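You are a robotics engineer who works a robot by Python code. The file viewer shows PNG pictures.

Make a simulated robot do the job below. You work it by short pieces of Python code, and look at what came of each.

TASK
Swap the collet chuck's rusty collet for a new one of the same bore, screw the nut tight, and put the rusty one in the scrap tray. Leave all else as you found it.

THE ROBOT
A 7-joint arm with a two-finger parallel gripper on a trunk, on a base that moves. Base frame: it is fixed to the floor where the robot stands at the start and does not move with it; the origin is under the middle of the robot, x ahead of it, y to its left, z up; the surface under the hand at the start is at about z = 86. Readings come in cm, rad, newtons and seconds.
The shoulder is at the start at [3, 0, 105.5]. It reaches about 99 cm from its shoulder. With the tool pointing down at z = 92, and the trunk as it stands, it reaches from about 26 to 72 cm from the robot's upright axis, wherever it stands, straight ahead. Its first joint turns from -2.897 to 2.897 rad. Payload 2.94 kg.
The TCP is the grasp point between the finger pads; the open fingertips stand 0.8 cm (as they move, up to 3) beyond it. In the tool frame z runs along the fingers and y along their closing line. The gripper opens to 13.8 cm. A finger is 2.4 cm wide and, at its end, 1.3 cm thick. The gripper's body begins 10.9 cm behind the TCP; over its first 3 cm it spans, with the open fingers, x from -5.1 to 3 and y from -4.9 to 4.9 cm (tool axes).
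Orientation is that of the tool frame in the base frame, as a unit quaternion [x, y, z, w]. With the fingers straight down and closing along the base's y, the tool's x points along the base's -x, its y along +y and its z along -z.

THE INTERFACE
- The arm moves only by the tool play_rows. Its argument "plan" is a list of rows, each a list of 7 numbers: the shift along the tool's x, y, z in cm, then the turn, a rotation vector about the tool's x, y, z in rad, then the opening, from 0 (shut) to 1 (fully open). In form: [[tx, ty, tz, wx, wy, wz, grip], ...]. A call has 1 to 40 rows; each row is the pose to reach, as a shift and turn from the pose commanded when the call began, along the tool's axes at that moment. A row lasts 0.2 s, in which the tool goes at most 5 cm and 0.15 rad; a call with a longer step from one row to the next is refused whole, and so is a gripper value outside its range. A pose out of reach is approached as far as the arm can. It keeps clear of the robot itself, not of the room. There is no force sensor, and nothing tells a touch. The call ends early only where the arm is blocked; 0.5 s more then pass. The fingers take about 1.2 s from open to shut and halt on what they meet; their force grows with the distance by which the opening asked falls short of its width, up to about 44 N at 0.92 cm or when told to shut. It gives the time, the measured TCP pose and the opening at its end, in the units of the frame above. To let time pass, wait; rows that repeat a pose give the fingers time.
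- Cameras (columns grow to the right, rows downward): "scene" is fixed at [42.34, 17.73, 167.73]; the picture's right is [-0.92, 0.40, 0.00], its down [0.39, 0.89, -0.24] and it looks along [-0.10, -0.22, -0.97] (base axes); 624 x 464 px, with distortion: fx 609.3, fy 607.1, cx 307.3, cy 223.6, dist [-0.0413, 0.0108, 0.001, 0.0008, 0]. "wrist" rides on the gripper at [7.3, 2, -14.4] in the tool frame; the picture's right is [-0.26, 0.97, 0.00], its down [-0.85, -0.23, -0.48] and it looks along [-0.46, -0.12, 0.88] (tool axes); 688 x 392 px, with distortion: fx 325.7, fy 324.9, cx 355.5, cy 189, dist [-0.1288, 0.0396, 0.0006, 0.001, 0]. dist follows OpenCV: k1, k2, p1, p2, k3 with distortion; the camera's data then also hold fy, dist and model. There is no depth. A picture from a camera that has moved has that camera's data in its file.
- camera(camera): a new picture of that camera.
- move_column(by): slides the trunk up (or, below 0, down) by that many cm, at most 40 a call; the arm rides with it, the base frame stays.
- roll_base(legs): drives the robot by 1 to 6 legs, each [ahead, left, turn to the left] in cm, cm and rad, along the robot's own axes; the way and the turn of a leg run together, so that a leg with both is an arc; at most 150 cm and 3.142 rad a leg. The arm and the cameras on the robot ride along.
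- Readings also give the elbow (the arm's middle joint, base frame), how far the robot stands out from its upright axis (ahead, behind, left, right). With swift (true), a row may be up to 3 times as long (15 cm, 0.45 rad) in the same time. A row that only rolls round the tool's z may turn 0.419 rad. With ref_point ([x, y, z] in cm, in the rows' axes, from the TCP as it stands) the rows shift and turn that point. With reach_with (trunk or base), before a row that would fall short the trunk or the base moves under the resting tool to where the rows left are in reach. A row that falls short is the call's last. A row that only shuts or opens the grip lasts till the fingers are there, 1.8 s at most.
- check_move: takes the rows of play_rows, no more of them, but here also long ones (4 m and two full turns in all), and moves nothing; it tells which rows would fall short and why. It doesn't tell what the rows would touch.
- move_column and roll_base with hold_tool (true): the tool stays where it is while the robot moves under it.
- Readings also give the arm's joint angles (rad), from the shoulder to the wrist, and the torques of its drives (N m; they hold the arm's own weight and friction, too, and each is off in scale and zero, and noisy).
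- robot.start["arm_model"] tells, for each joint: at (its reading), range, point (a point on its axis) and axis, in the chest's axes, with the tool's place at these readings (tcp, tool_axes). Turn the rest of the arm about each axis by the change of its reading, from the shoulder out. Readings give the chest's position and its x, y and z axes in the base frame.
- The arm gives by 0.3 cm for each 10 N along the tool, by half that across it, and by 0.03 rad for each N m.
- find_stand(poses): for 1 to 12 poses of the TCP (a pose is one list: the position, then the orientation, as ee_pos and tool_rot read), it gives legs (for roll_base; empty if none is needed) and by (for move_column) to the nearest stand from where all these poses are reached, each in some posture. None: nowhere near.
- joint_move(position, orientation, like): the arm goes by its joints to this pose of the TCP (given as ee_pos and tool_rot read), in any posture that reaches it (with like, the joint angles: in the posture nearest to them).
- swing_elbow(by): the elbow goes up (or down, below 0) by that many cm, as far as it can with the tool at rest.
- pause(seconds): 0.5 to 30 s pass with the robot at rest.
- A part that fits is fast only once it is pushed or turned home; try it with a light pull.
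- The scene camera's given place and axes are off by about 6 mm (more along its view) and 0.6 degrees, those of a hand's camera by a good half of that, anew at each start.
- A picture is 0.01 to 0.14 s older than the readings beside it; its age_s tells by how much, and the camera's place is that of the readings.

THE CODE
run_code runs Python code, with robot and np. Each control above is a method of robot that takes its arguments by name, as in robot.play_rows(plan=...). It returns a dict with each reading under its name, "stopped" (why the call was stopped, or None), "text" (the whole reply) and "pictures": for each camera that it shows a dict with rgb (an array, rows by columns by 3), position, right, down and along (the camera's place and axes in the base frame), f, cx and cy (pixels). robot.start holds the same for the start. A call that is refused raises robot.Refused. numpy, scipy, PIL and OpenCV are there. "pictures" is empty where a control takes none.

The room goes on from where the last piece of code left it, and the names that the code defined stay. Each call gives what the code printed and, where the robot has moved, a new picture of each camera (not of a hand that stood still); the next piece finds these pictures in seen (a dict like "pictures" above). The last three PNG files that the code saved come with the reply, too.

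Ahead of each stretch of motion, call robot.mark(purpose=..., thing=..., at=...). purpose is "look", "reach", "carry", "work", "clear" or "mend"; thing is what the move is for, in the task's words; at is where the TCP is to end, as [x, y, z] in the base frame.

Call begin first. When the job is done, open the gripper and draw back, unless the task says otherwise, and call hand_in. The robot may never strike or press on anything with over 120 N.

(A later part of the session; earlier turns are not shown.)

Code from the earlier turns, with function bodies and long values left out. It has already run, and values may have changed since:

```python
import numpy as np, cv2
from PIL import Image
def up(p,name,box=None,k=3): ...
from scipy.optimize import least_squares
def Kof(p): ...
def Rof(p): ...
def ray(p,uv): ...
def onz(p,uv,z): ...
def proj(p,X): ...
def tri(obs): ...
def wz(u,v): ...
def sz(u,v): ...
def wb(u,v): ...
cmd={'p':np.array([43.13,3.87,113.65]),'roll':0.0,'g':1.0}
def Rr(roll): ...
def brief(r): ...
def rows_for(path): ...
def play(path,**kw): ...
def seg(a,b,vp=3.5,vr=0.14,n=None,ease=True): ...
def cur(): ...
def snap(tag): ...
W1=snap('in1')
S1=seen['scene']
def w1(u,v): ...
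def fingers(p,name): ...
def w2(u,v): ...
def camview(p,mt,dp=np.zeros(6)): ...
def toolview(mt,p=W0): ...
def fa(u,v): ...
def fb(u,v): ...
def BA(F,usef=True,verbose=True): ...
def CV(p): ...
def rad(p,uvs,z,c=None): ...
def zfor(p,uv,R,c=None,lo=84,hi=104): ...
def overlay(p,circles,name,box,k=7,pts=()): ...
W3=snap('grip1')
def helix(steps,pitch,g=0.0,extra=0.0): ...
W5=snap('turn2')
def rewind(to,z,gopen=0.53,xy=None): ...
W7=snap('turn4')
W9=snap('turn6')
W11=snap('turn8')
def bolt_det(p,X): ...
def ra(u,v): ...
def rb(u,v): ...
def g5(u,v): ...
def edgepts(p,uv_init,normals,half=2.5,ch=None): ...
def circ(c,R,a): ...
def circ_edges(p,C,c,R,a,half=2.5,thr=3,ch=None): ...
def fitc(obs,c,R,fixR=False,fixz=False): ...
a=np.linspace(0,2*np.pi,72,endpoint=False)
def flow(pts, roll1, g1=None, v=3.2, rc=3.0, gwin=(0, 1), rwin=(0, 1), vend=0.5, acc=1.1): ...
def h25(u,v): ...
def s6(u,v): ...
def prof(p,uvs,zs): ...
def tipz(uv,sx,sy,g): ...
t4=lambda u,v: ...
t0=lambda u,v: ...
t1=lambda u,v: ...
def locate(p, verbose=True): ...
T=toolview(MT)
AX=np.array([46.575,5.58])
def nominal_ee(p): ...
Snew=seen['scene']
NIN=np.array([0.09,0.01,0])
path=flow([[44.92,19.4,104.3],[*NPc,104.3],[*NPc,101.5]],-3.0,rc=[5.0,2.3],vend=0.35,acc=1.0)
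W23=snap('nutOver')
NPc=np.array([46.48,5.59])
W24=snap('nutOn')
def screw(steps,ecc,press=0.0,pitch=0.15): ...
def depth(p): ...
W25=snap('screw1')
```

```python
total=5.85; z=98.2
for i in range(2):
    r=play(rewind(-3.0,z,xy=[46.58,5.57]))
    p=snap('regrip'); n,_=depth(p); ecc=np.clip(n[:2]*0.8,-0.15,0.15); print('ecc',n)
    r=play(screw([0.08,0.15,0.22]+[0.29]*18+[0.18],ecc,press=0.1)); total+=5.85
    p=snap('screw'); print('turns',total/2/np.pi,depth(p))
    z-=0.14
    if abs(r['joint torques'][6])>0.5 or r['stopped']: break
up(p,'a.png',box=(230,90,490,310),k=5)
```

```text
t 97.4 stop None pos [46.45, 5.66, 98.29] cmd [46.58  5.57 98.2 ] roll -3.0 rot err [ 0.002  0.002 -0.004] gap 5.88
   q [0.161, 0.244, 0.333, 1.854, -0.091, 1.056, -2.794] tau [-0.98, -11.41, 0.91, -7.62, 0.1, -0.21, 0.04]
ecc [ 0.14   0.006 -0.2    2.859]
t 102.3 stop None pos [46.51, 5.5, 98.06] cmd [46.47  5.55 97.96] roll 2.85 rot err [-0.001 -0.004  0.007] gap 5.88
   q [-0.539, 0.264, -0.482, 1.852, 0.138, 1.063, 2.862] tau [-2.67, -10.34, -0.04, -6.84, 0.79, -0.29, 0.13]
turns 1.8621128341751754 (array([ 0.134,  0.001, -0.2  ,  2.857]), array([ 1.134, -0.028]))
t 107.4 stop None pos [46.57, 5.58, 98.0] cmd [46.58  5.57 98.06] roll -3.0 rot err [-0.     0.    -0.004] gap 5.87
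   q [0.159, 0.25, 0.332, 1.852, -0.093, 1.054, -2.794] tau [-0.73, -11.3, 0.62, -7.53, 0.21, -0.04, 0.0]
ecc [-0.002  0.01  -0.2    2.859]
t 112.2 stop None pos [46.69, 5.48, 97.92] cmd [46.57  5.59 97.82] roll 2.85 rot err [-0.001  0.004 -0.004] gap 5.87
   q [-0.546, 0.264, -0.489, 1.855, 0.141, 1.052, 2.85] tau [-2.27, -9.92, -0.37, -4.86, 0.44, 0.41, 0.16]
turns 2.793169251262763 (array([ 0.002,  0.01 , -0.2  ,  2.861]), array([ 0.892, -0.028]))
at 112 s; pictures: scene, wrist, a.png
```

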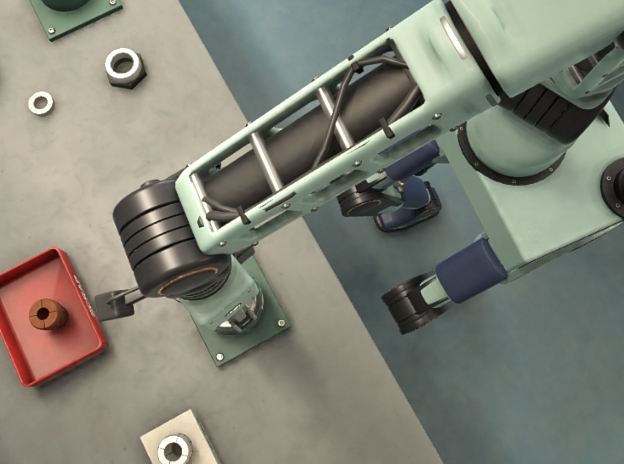

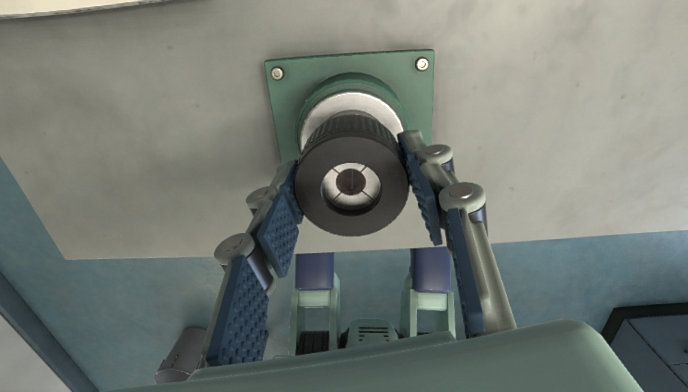

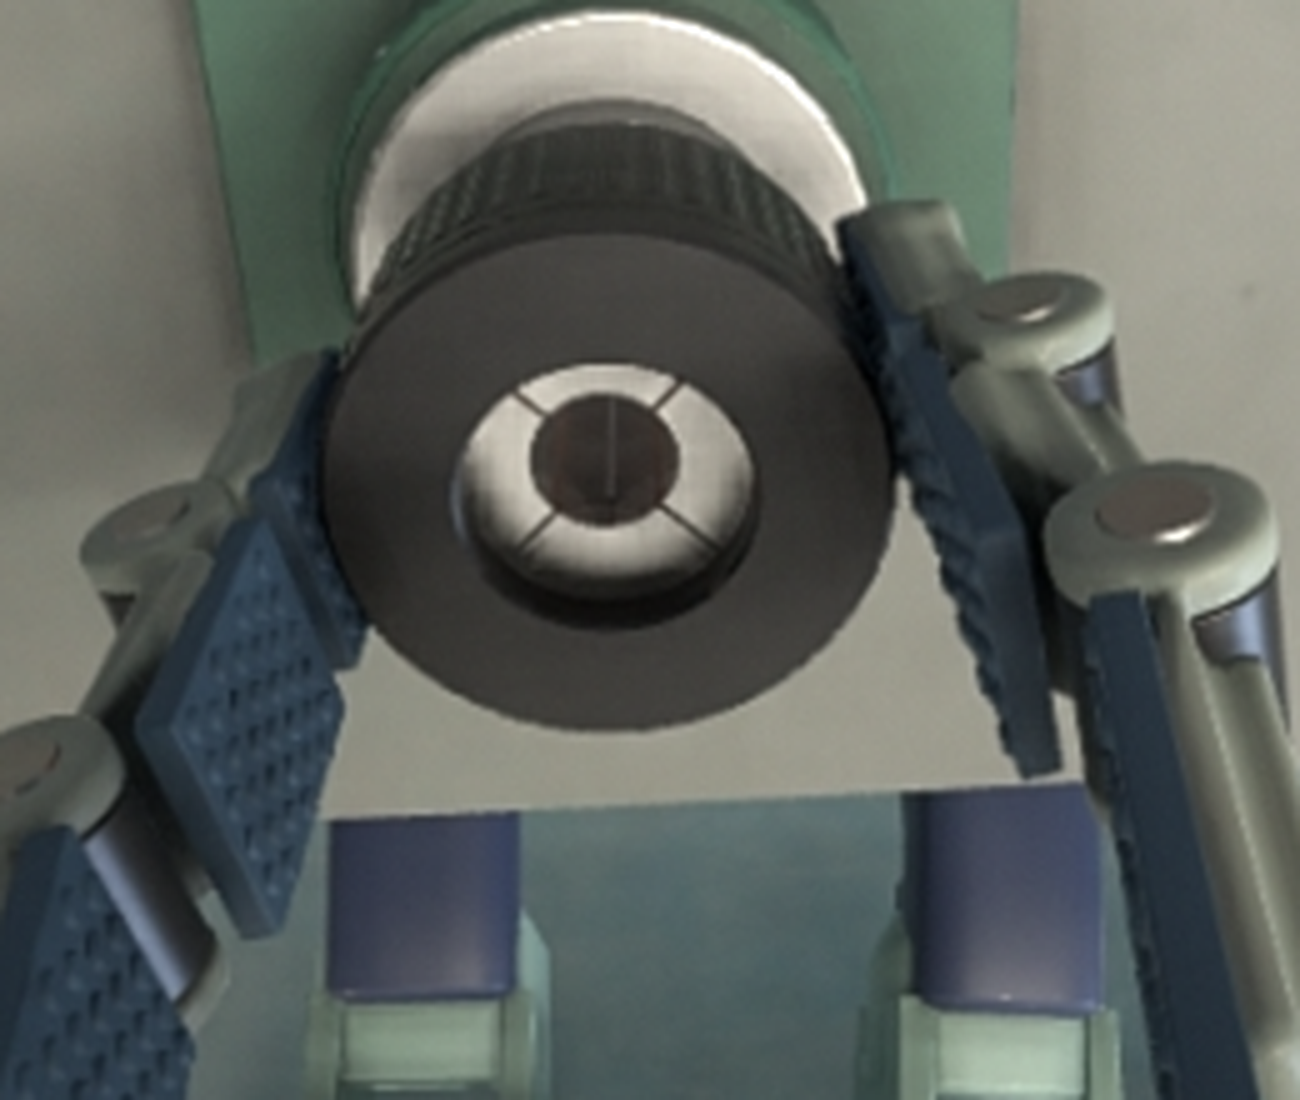

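```python
r=play(rewind(-3.0,97.9,xy=[46.6,5.56]))
p=snap('regrip'); n,_=depth(p); ecc=np.clip(n[:2]*0.8,-0.15,0.15); print('ecc',n)
r=play(screw([0.08,0.15,0.22]+[0.29]*12+[0.2,0.15],ecc,press=0.08)); total+=4.28
if abs(r['joint torques'][6])<0.4 and not r['stopped']:
    r=play(screw([0.1]+[0.147]*10,ecc)); total+=1.57
p=snap('screw'); print('turns',total/2/np.pi,depth(p))
up(p,'a.png',box=(230,90,490,310),k=5)
```

```text
t 117.3 stop None pos [46.71, 5.48, 97.89] cmd [46.6   5.56 97.9 ] roll -3.0 rot err [-0.004  0.002  0.003] gap 5.87
   q [0.157, 0.253, 0.333, 1.852, -0.099, 1.052, -2.782] tau [-2.36, -12.18, 1.93, -7.66, 0.37, -0.64, 0.22]
ecc [-0.032  0.021 -0.2    2.864]
t 121.1 stop None pos [46.52, 5.61, 97.9] cmd [46.55  5.6  97.72] roll 1.28 rot err [-0.005 -0.004  0.004] gap 5.87
   q [-0.37, 0.246, -0.278, 1.859, 0.073, 1.044, 1.349] tau [-1.99, -12.31, -0.3, -5.55, 0.31, 0.11, 0.11]
t 123.6 stop None pos [46.54, 5.59, 97.86] cmd [46.59  5.6  97.68] roll 2.85 rot err [-0.005  0.005  0.003] gap 5.87
   q [-0.555, 0.264, -0.496, 1.862, 0.14, 1.044, 2.857] tau [-1.75, -10.88, -0.66, -6.23, 0.46, 0.8, 0.09]
turns 3.7242256683503507 (array([-0.025,  0.009, -0.2  ,  2.872]), array([ 0.851, -0.028]))
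at 124 s; pictures: scene, wrist, a.png
```

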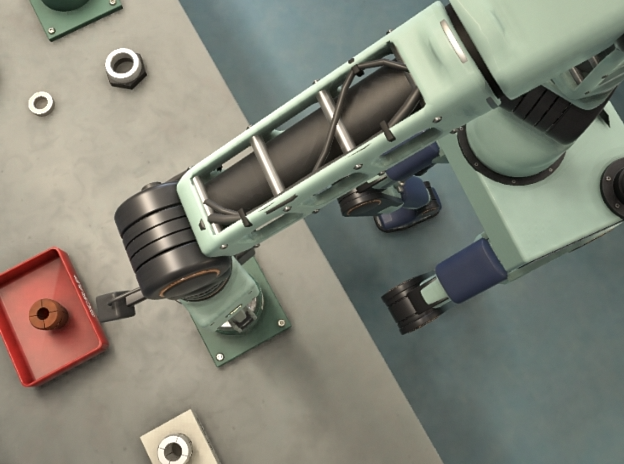

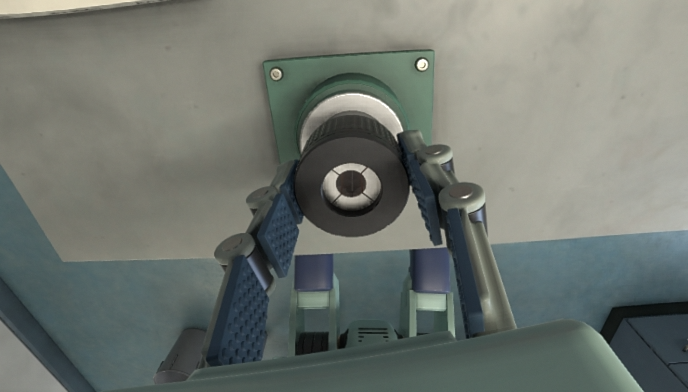

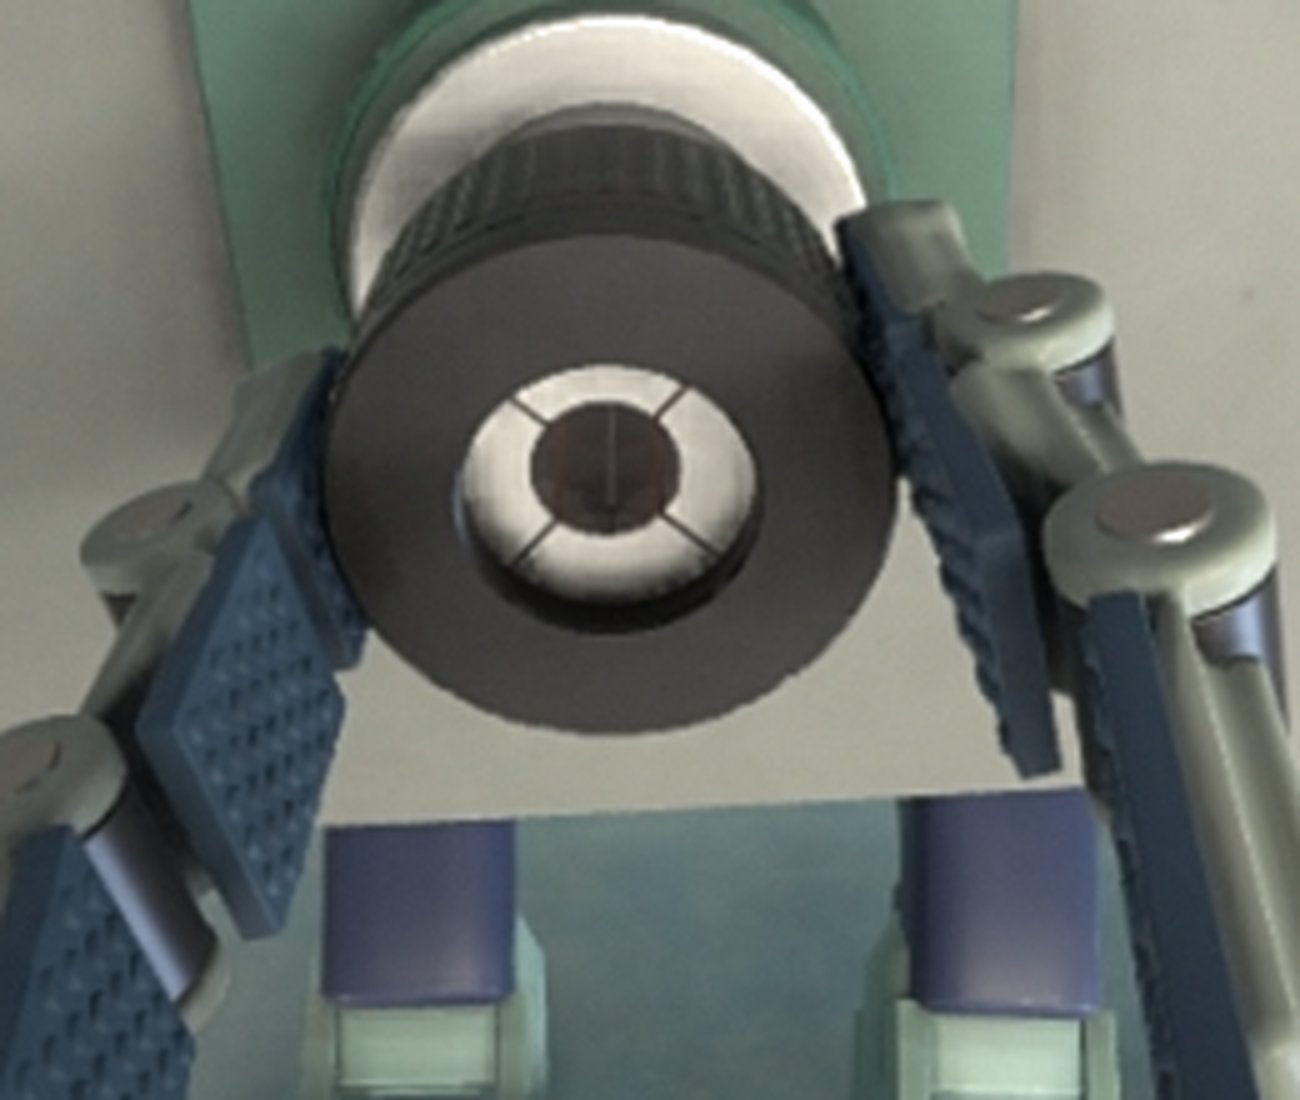

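```python
r=play(rewind(-1.8,97.8,xy=[46.57,5.57]))
p=snap('regrip'); n,_=depth(p); ecc=np.clip(n[:2]*0.8,-0.15,0.15); print('ecc',n)
first=True
while cmd['roll']<2.2:
    st=[0.08]+[0.14]*7+[0.1] if first else [0.08,0.12,0.12,0.12,0.08]
    r=play(screw(st,ecc,press=0.05 if first else 0)); total+=sum(st); first=False
    print('turns',total/2/np.pi)
    if abs(r['joint torques'][6])>0.4 or r['stopped']: break
p=snap('screw'); print(depth(p)); print(r['text'])
up(p,'a.png',box=(230,90,490,310),k=5)
```

```text
t 128.1 stop None pos [46.54, 5.58, 97.94] cmd [46.57  5.57 97.8 ] roll -1.8 rot err [-0.002  0.001 -0.002] gap 5.87
   q [0.012, 0.244, 0.162, 1.854, -0.045, 1.049, -1.632] tau [-1.73, -11.89, 0.81, -5.99, 0.29, 0.45, 0.11]
ecc [ 0.1    0.034 -0.2    2.903]
t 130.3 stop None pos [46.54, 5.58, 97.91] cmd [46.66  5.61 97.72] roll -0.64 rot err [ 0.     0.    -0.005] gap 5.87
   q [-0.113, 0.243, 0.016, 1.854, -0.005, 1.047, -0.513] tau [-1.43, -12.23, 0.36, -7.43, 0.3, -0.18, 0.17]
turns 3.9088454023369494
t 131.5 stop None pos [46.54, 5.58, 97.89] cmd [46.66  5.56 97.71] roll -0.12 rot err [-0.     0.002 -0.002] gap 5.87
   q [-0.171, 0.244, -0.049, 1.852, 0.014, 1.047, -0.007] tau [-2.31, -11.07, 0.56, -7.4, 0.86, -0.71, 0.14]
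turns 3.991605972744735
t 132.9 stop None pos [46.54, 5.57, 97.89] cmd [46.64  5.52 97.7 ] roll 0.4 rot err [ 0.     0.002 -0.009] gap 5.87
   q [-0.225, 0.244, -0.115, 1.854, 0.033, 1.047, 0.487] tau [-1.07, -11.47, -0.65, -6.64, 0.62, -0.37, 0.59]
turns 4.074366543152521
(array([ 0.065,  0.012, -0.2  ,  2.883]), array([0.552, 0.07 ]))
time_s: 132.9
ee_pos: [46.54, 5.57, 97.89]
tool_rot: [0.194, 0.981, 0.0, -0.001]
finger_gap: 5.87
joint angles: [-0.225, 0.244, -0.115, 1.854, 0.033, 1.047, 0.487]
joint torques: [-1.07, -11.47, -0.65, -6.64, 0.62, -0.37, 0.59]
elbow: [14.76, 2.35, 139.42]
joints allow a turn about the tool's z of: [2.618, -3.665]
trunk travel left (down, up): [-27.5, 17.9]
robot x, y, heading: [-0.22, 0.02, -0.002]
stands out: [51.9, 28.3, 28.3, 28.3]
chest position: [0.03, -0.05, 105.43]
chest axes: [[1.0, 0.0001, 0.0002], [-0.0001, 1.0, 0.0001], [-0.0002, -0.0001, 1.0]]
at 133 s; pictures: scene, wrist, a.png
```

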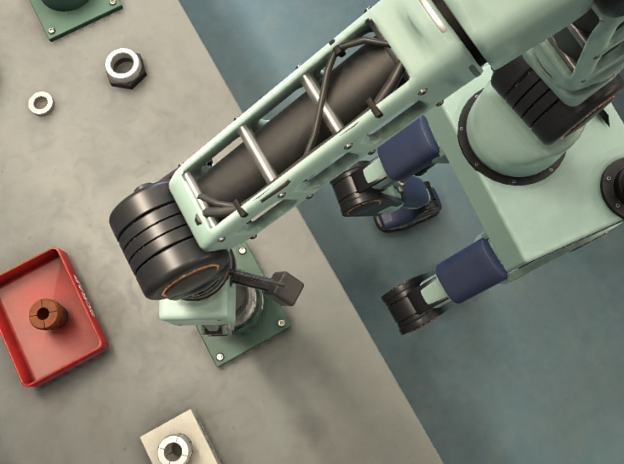

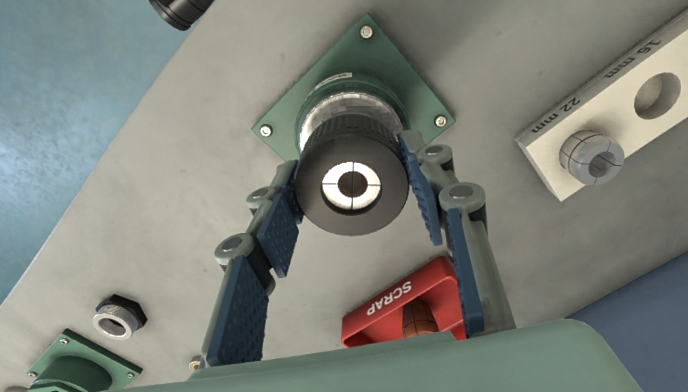

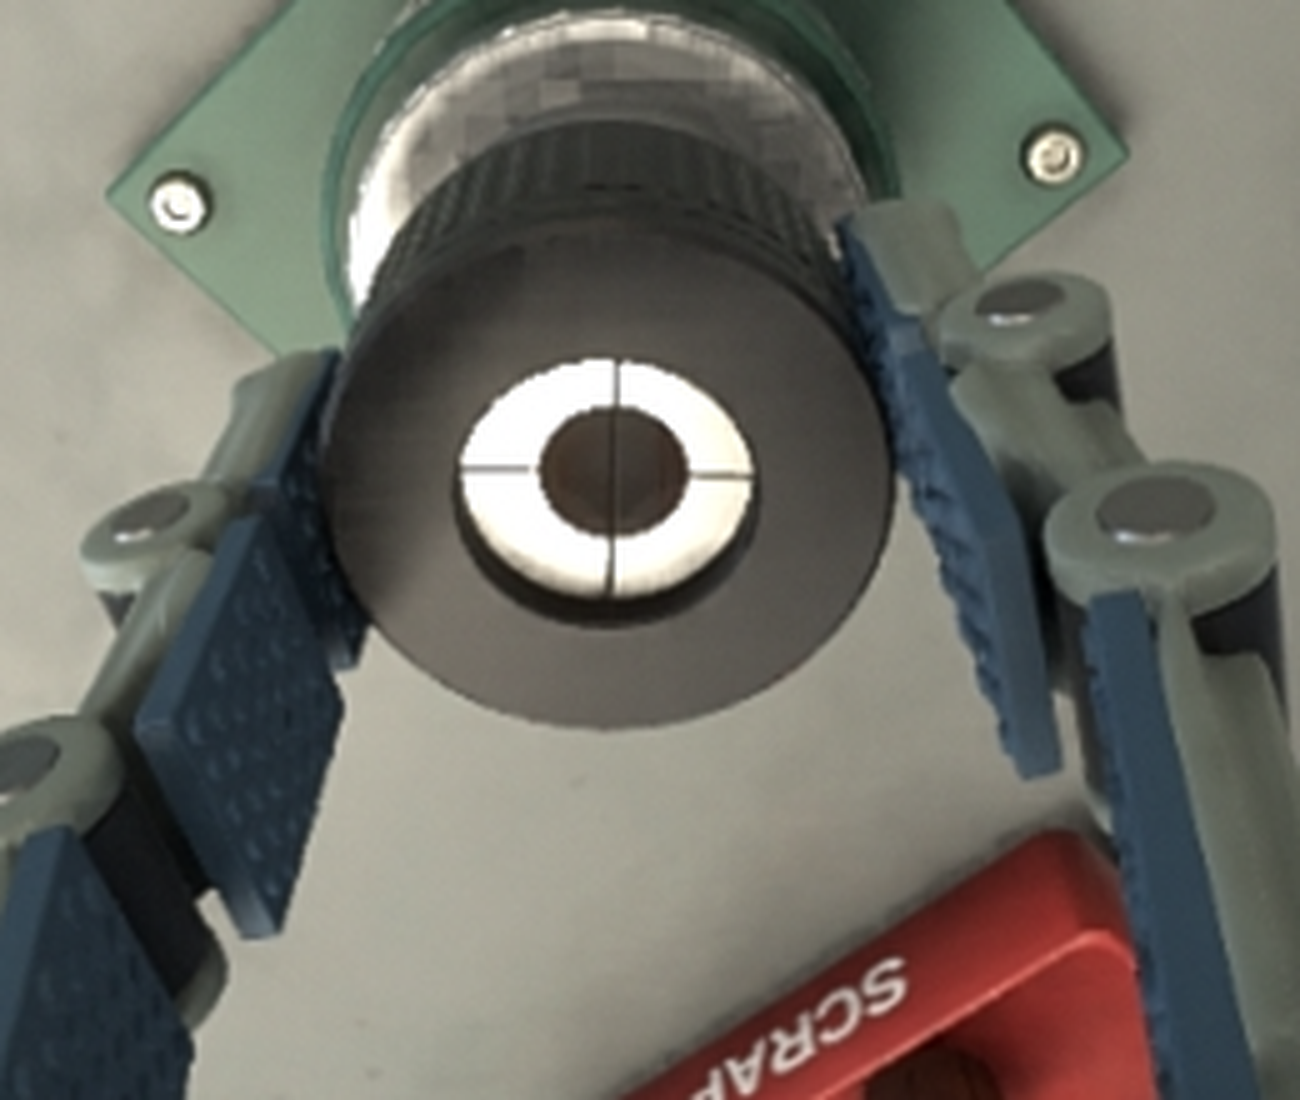

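```python
taus=[r['joint torques'][6]]
for i in range(4):
    r=play(screw([0.07,0.08,0.05],ecc,pitch=0.0)); total+=0.2
    taus.append(r['joint torques'][6]); p=snap('tight')
    if r['stopped'] or taus[-1]>2.5 or taus[-1]<taus[-2]+0.08: break
print(taus,total/2/np.pi)
up(p,'a.png',box=(230,90,490,310),k=5)
```

```text
t 133.7 stop None pos [46.54, 5.57, 97.89] cmd [46.63  5.51 97.7 ] roll 0.6 rot err [ 0.     0.    -0.018] gap 5.87
   q [-0.246, 0.244, -0.14, 1.854, 0.04, 1.047, 0.672] tau [-0.75, -10.58, -1.01, -6.04, 0.5, -0.09, 0.72]
t 134.7 stop None pos [46.54, 5.58, 97.89] cmd [46.61  5.5  97.7 ] roll 0.8 rot err [ 0.001 -0.003 -0.022] gap 5.87
   q [-0.271, 0.244, -0.164, 1.855, 0.044, 1.044, 0.867] tau [-1.69, -10.1, 0.06, -7.54, 0.97, -0.04, 0.97]
t 135.6 stop None pos [46.53, 5.59, 97.89] cmd [46.6  5.5 97.7] roll 1.0 rot err [ 0.002 -0.005 -0.035] gap 5.87
   q [-0.293, 0.244, -0.188, 1.857, 0.047, 1.042, 1.051] tau [-0.79, -11.22, -0.93, -6.06, 1.07, -0.29, 1.06]
t 136.5 stop None pos [46.53, 5.58, 97.88] cmd [46.58  5.5  97.7 ] roll 1.2 rot err [-0.002 -0.006 -0.038] gap 5.87
   q [-0.316, 0.244, -0.215, 1.859, 0.054, 1.042, 1.244] tau [0.15, -10.58, -2.96, -5.58, 0.48, 0.15, 1.24]
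[0.59, 0.72, 0.97, 1.06, 1.24] 4.2016904976260365
at 137 s; pictures: scene, wrist, a.png
```

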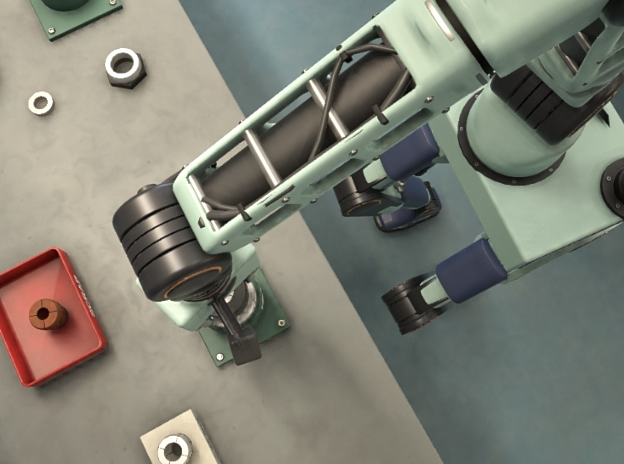

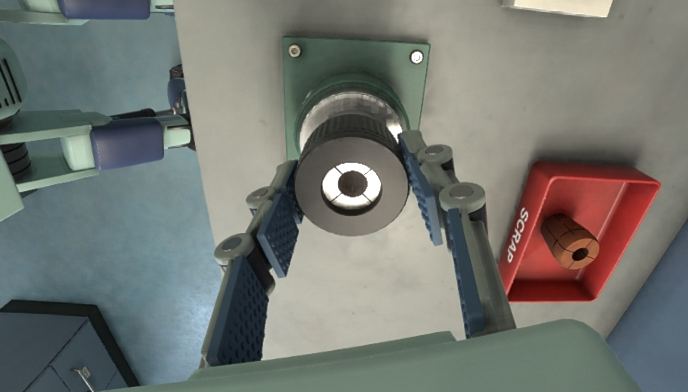

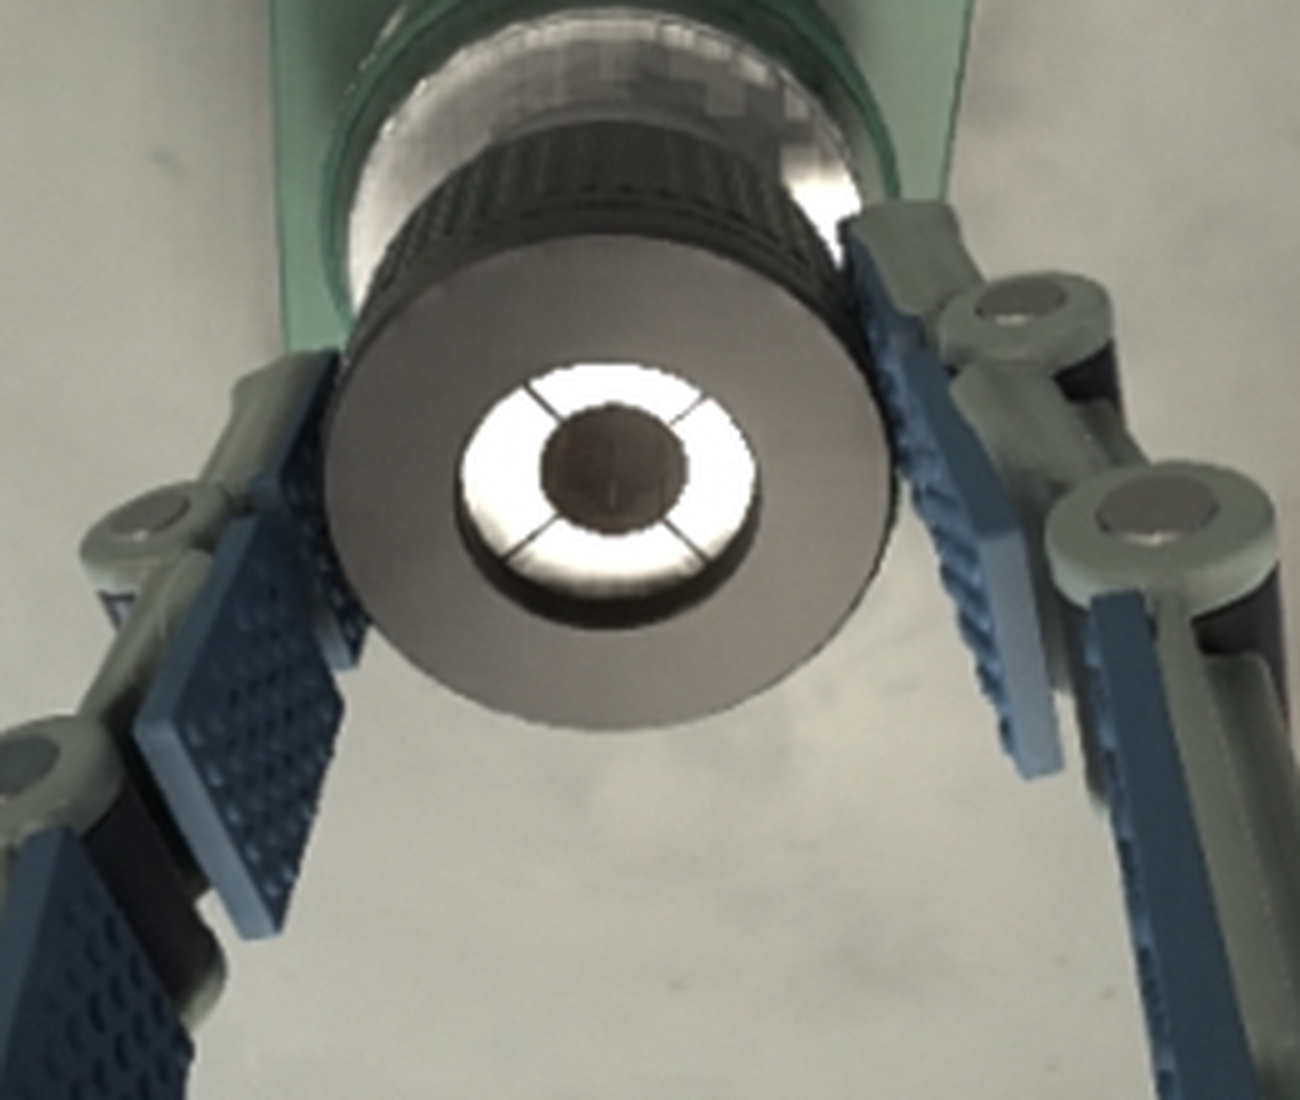

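```python
for i in range(4):
    r=play(screw([0.08,0.1,0.07],ecc,pitch=0.0)); total+=0.25
    taus.append(r['joint torques'][6]); p=snap('tight')
    if r['stopped'] or taus[-1]>1.8 or taus[-1]<taus[-2]+0.05: break
print(taus,total/2/np.pi)
up(p,'a.png',box=(230,90,490,310),k=5)
```

```text
t 137.5 stop None pos [46.75, 5.68, 97.65] cmd [46.56  5.5  97.7 ] roll 1.45 rot err [-0.003 -0.    -0.029] gap 5.66
   q [-0.386, 0.248, -0.298, 1.859, 0.086, 1.042, 1.475] tau [1.43, -10.72, -2.46, -6.96, 0.21, 0.42, 1.07]
[0.59, 0.72, 0.97, 1.06, 1.24, 1.07] 4.24147923339901
at 137 s; pictures: scene, wrist, a.png
```

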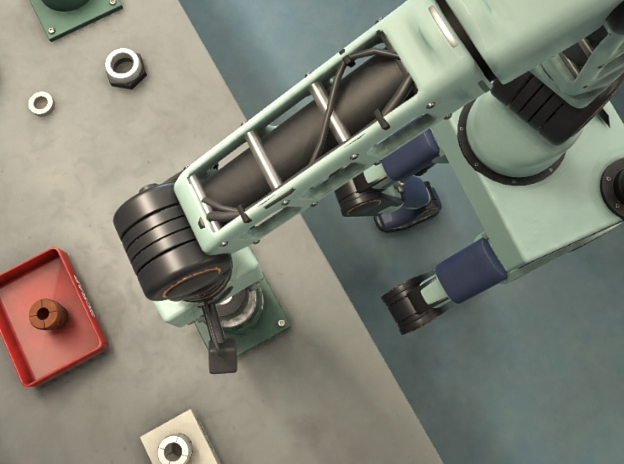

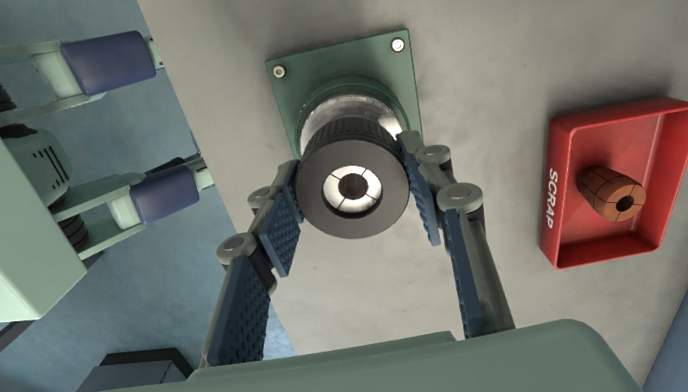

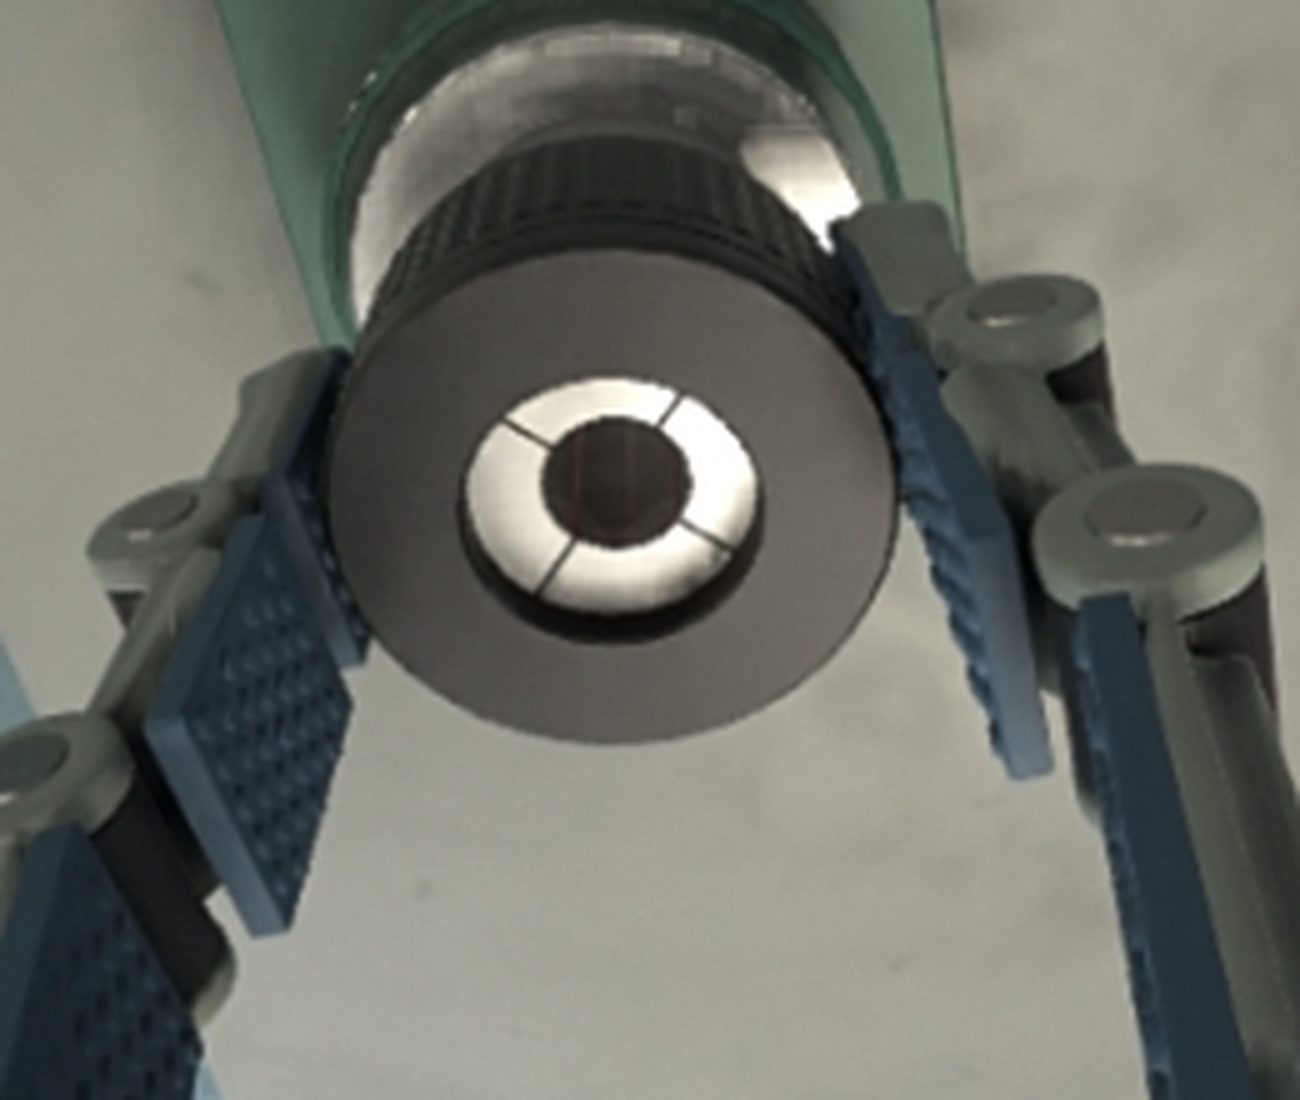

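```python
robot.mark(purpose='clear',thing='collet nut',at=[45.5,4.7,111])
p,ro,_=cur()
path=[(p,ro,0.56)]; cmd['g']=0.56
path+=flow([[p[0],p[1],104.0],[45.5,4.7,111.0]],1.45,g1=1.0,rc=3.0,gwin=(0.1,1.0))
r=play(path)
WF=snap('final'); locate(WF); up(WF,'a.png',box=(290,5,430,160),k=8)
e=circ_edges(WF,CV(WF),[*AX,98.05],2.887,a,half=2); print('nut top now',fitc([(CV(WF),e)],np.array([*AX,98.05]),2.887,fixz=True))
e=circ_edges(W1,CV(W1),[*AX,98.05],2.887,a,half=2); print('nut top before',fitc([(CV(W1),e)],np.array([*AX,98.05]),2.887,fixz=True))
SF=robot.camera(camera='scene')['pictures']['scene']
o=Image.new('RGB',(1280,928)); 
o.paste(Image.fromarray(S1['rgb']).crop((0,0,320,464)).resize((640,928),Image.LANCZOS),(0,0)); o.paste(Image.fromarray(SF['rgb']).crop((0,0,320,464)).resize((640,928),Image.LANCZOS),(640,0)); o.save('b.png')
```

```text
t 140.0 stop None pos [45.45, 4.75, 110.98] cmd [ 45.5   4.7 111. ] roll 1.45 rot err [-0.004  0.001 -0.004] gap 13.76
   q [-0.389, 0.117, -0.305, 1.627, 0.037, 1.398, 1.527] tau [-0.21, -10.28, -0.55, -8.42, 0.15, -0.05, 0.0]
bolts 4 dp [-0.007  0.01   0.016  0.     0.     0.001] cost 0.68
nut top now (array([46.593,  5.529, 98.05 ,  2.88 ]), 0.023973996982068035)
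nut top before (array([46.574,  5.542, 98.05 ,  2.891]), 0.02665374628440098)
at 140 s; pictures: scene, wrist, a.png, b.png
```

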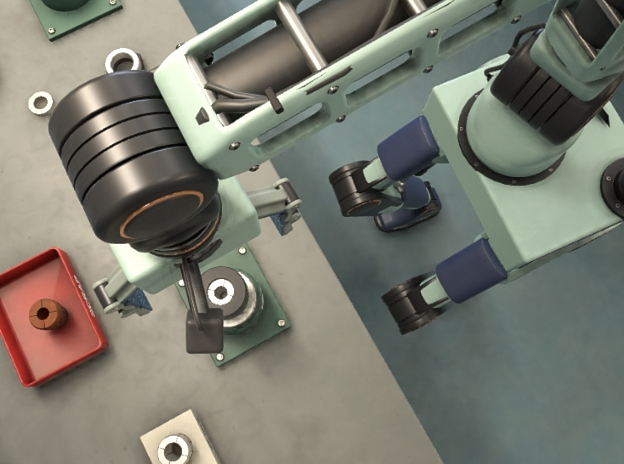

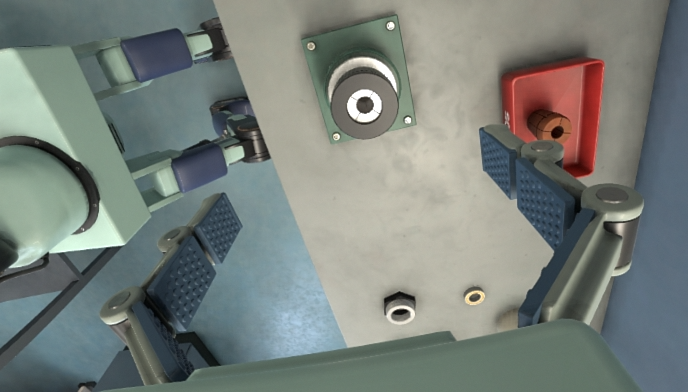

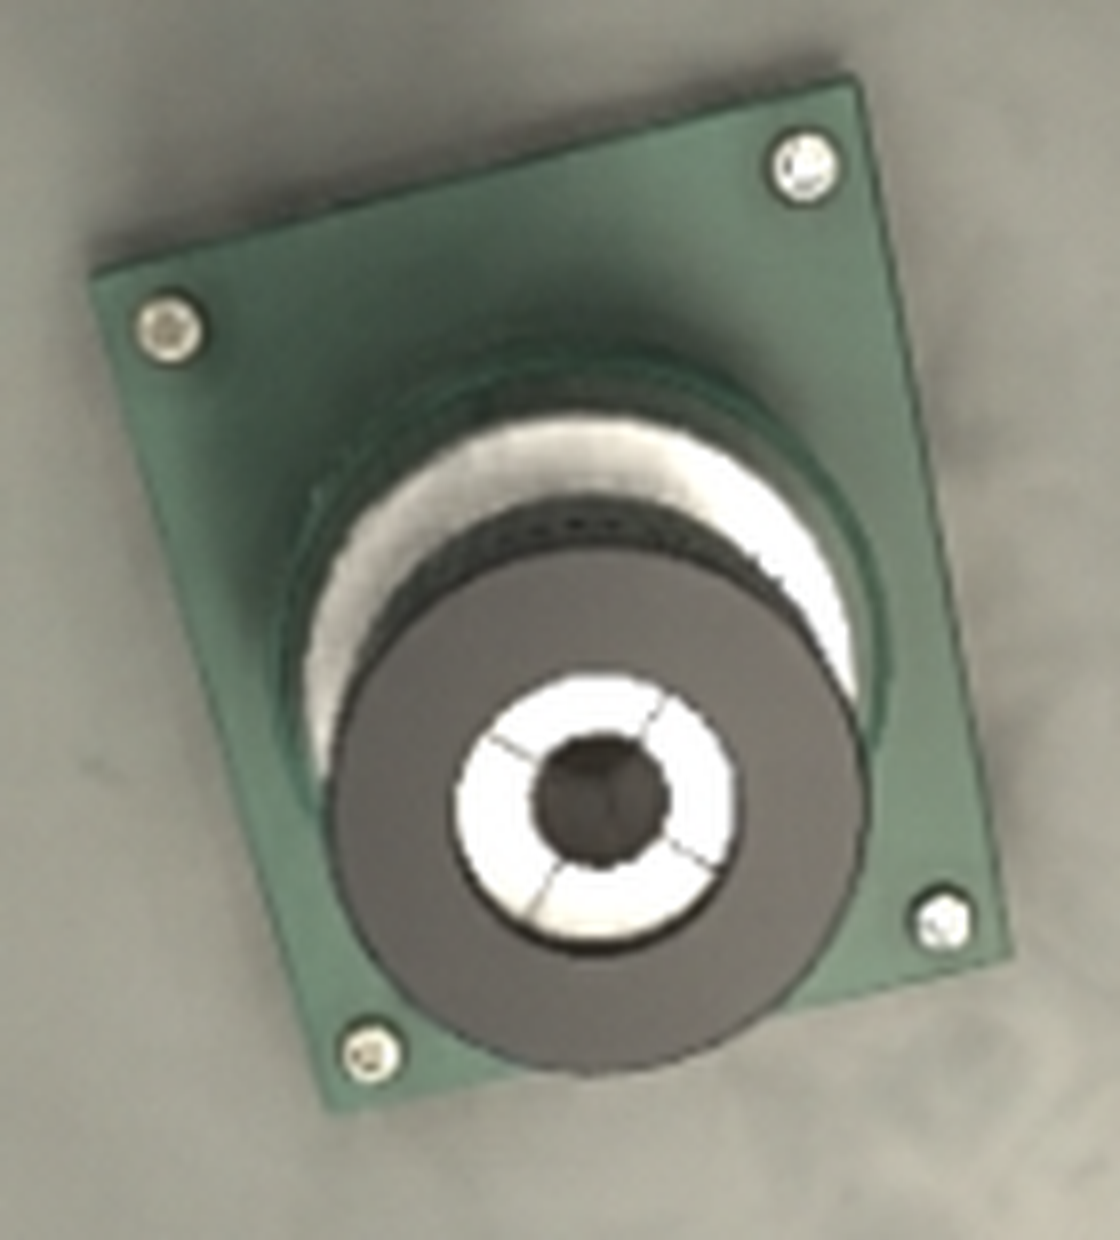

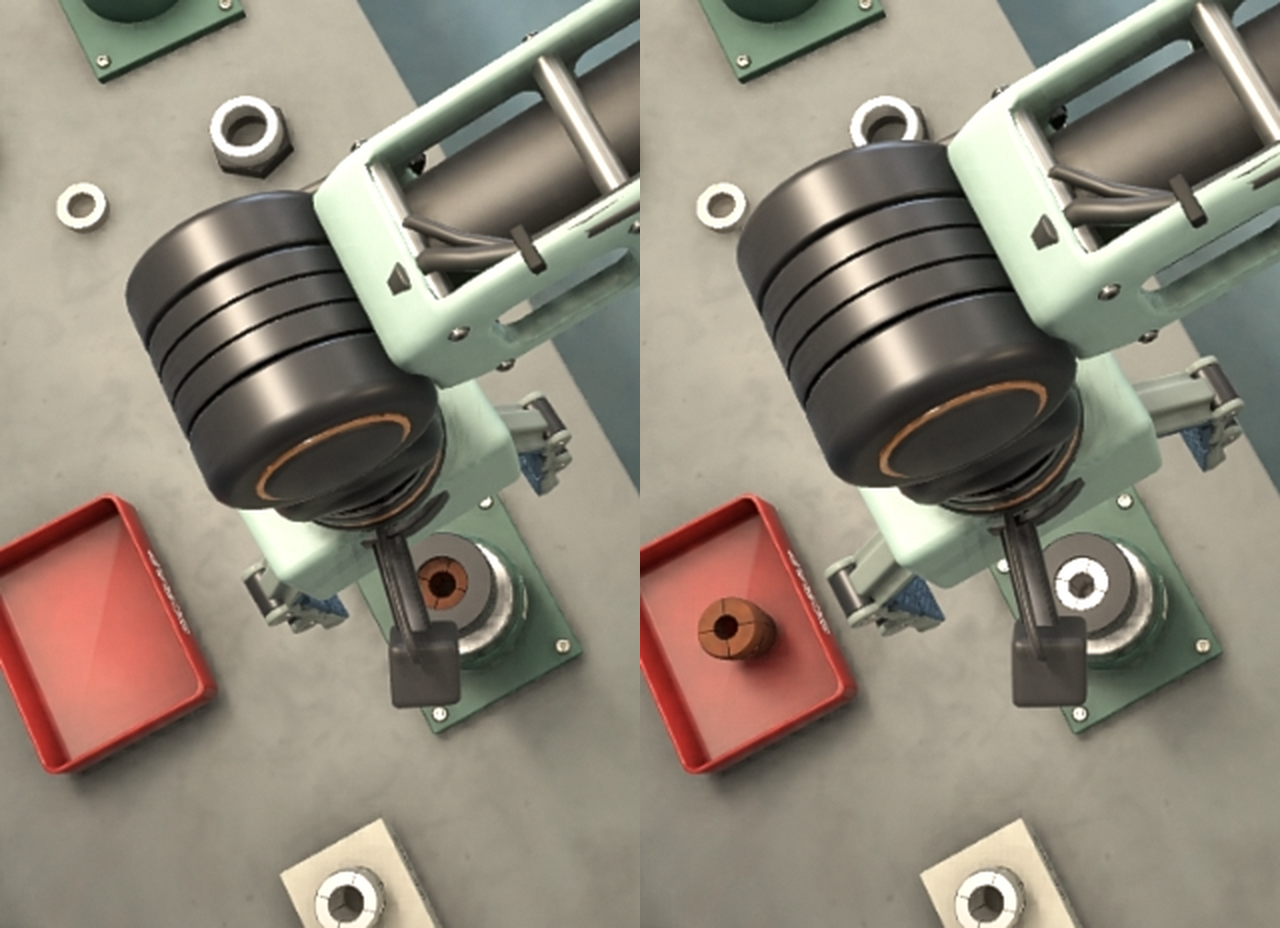

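Request:
hand_in()

```text
Handed in.
```

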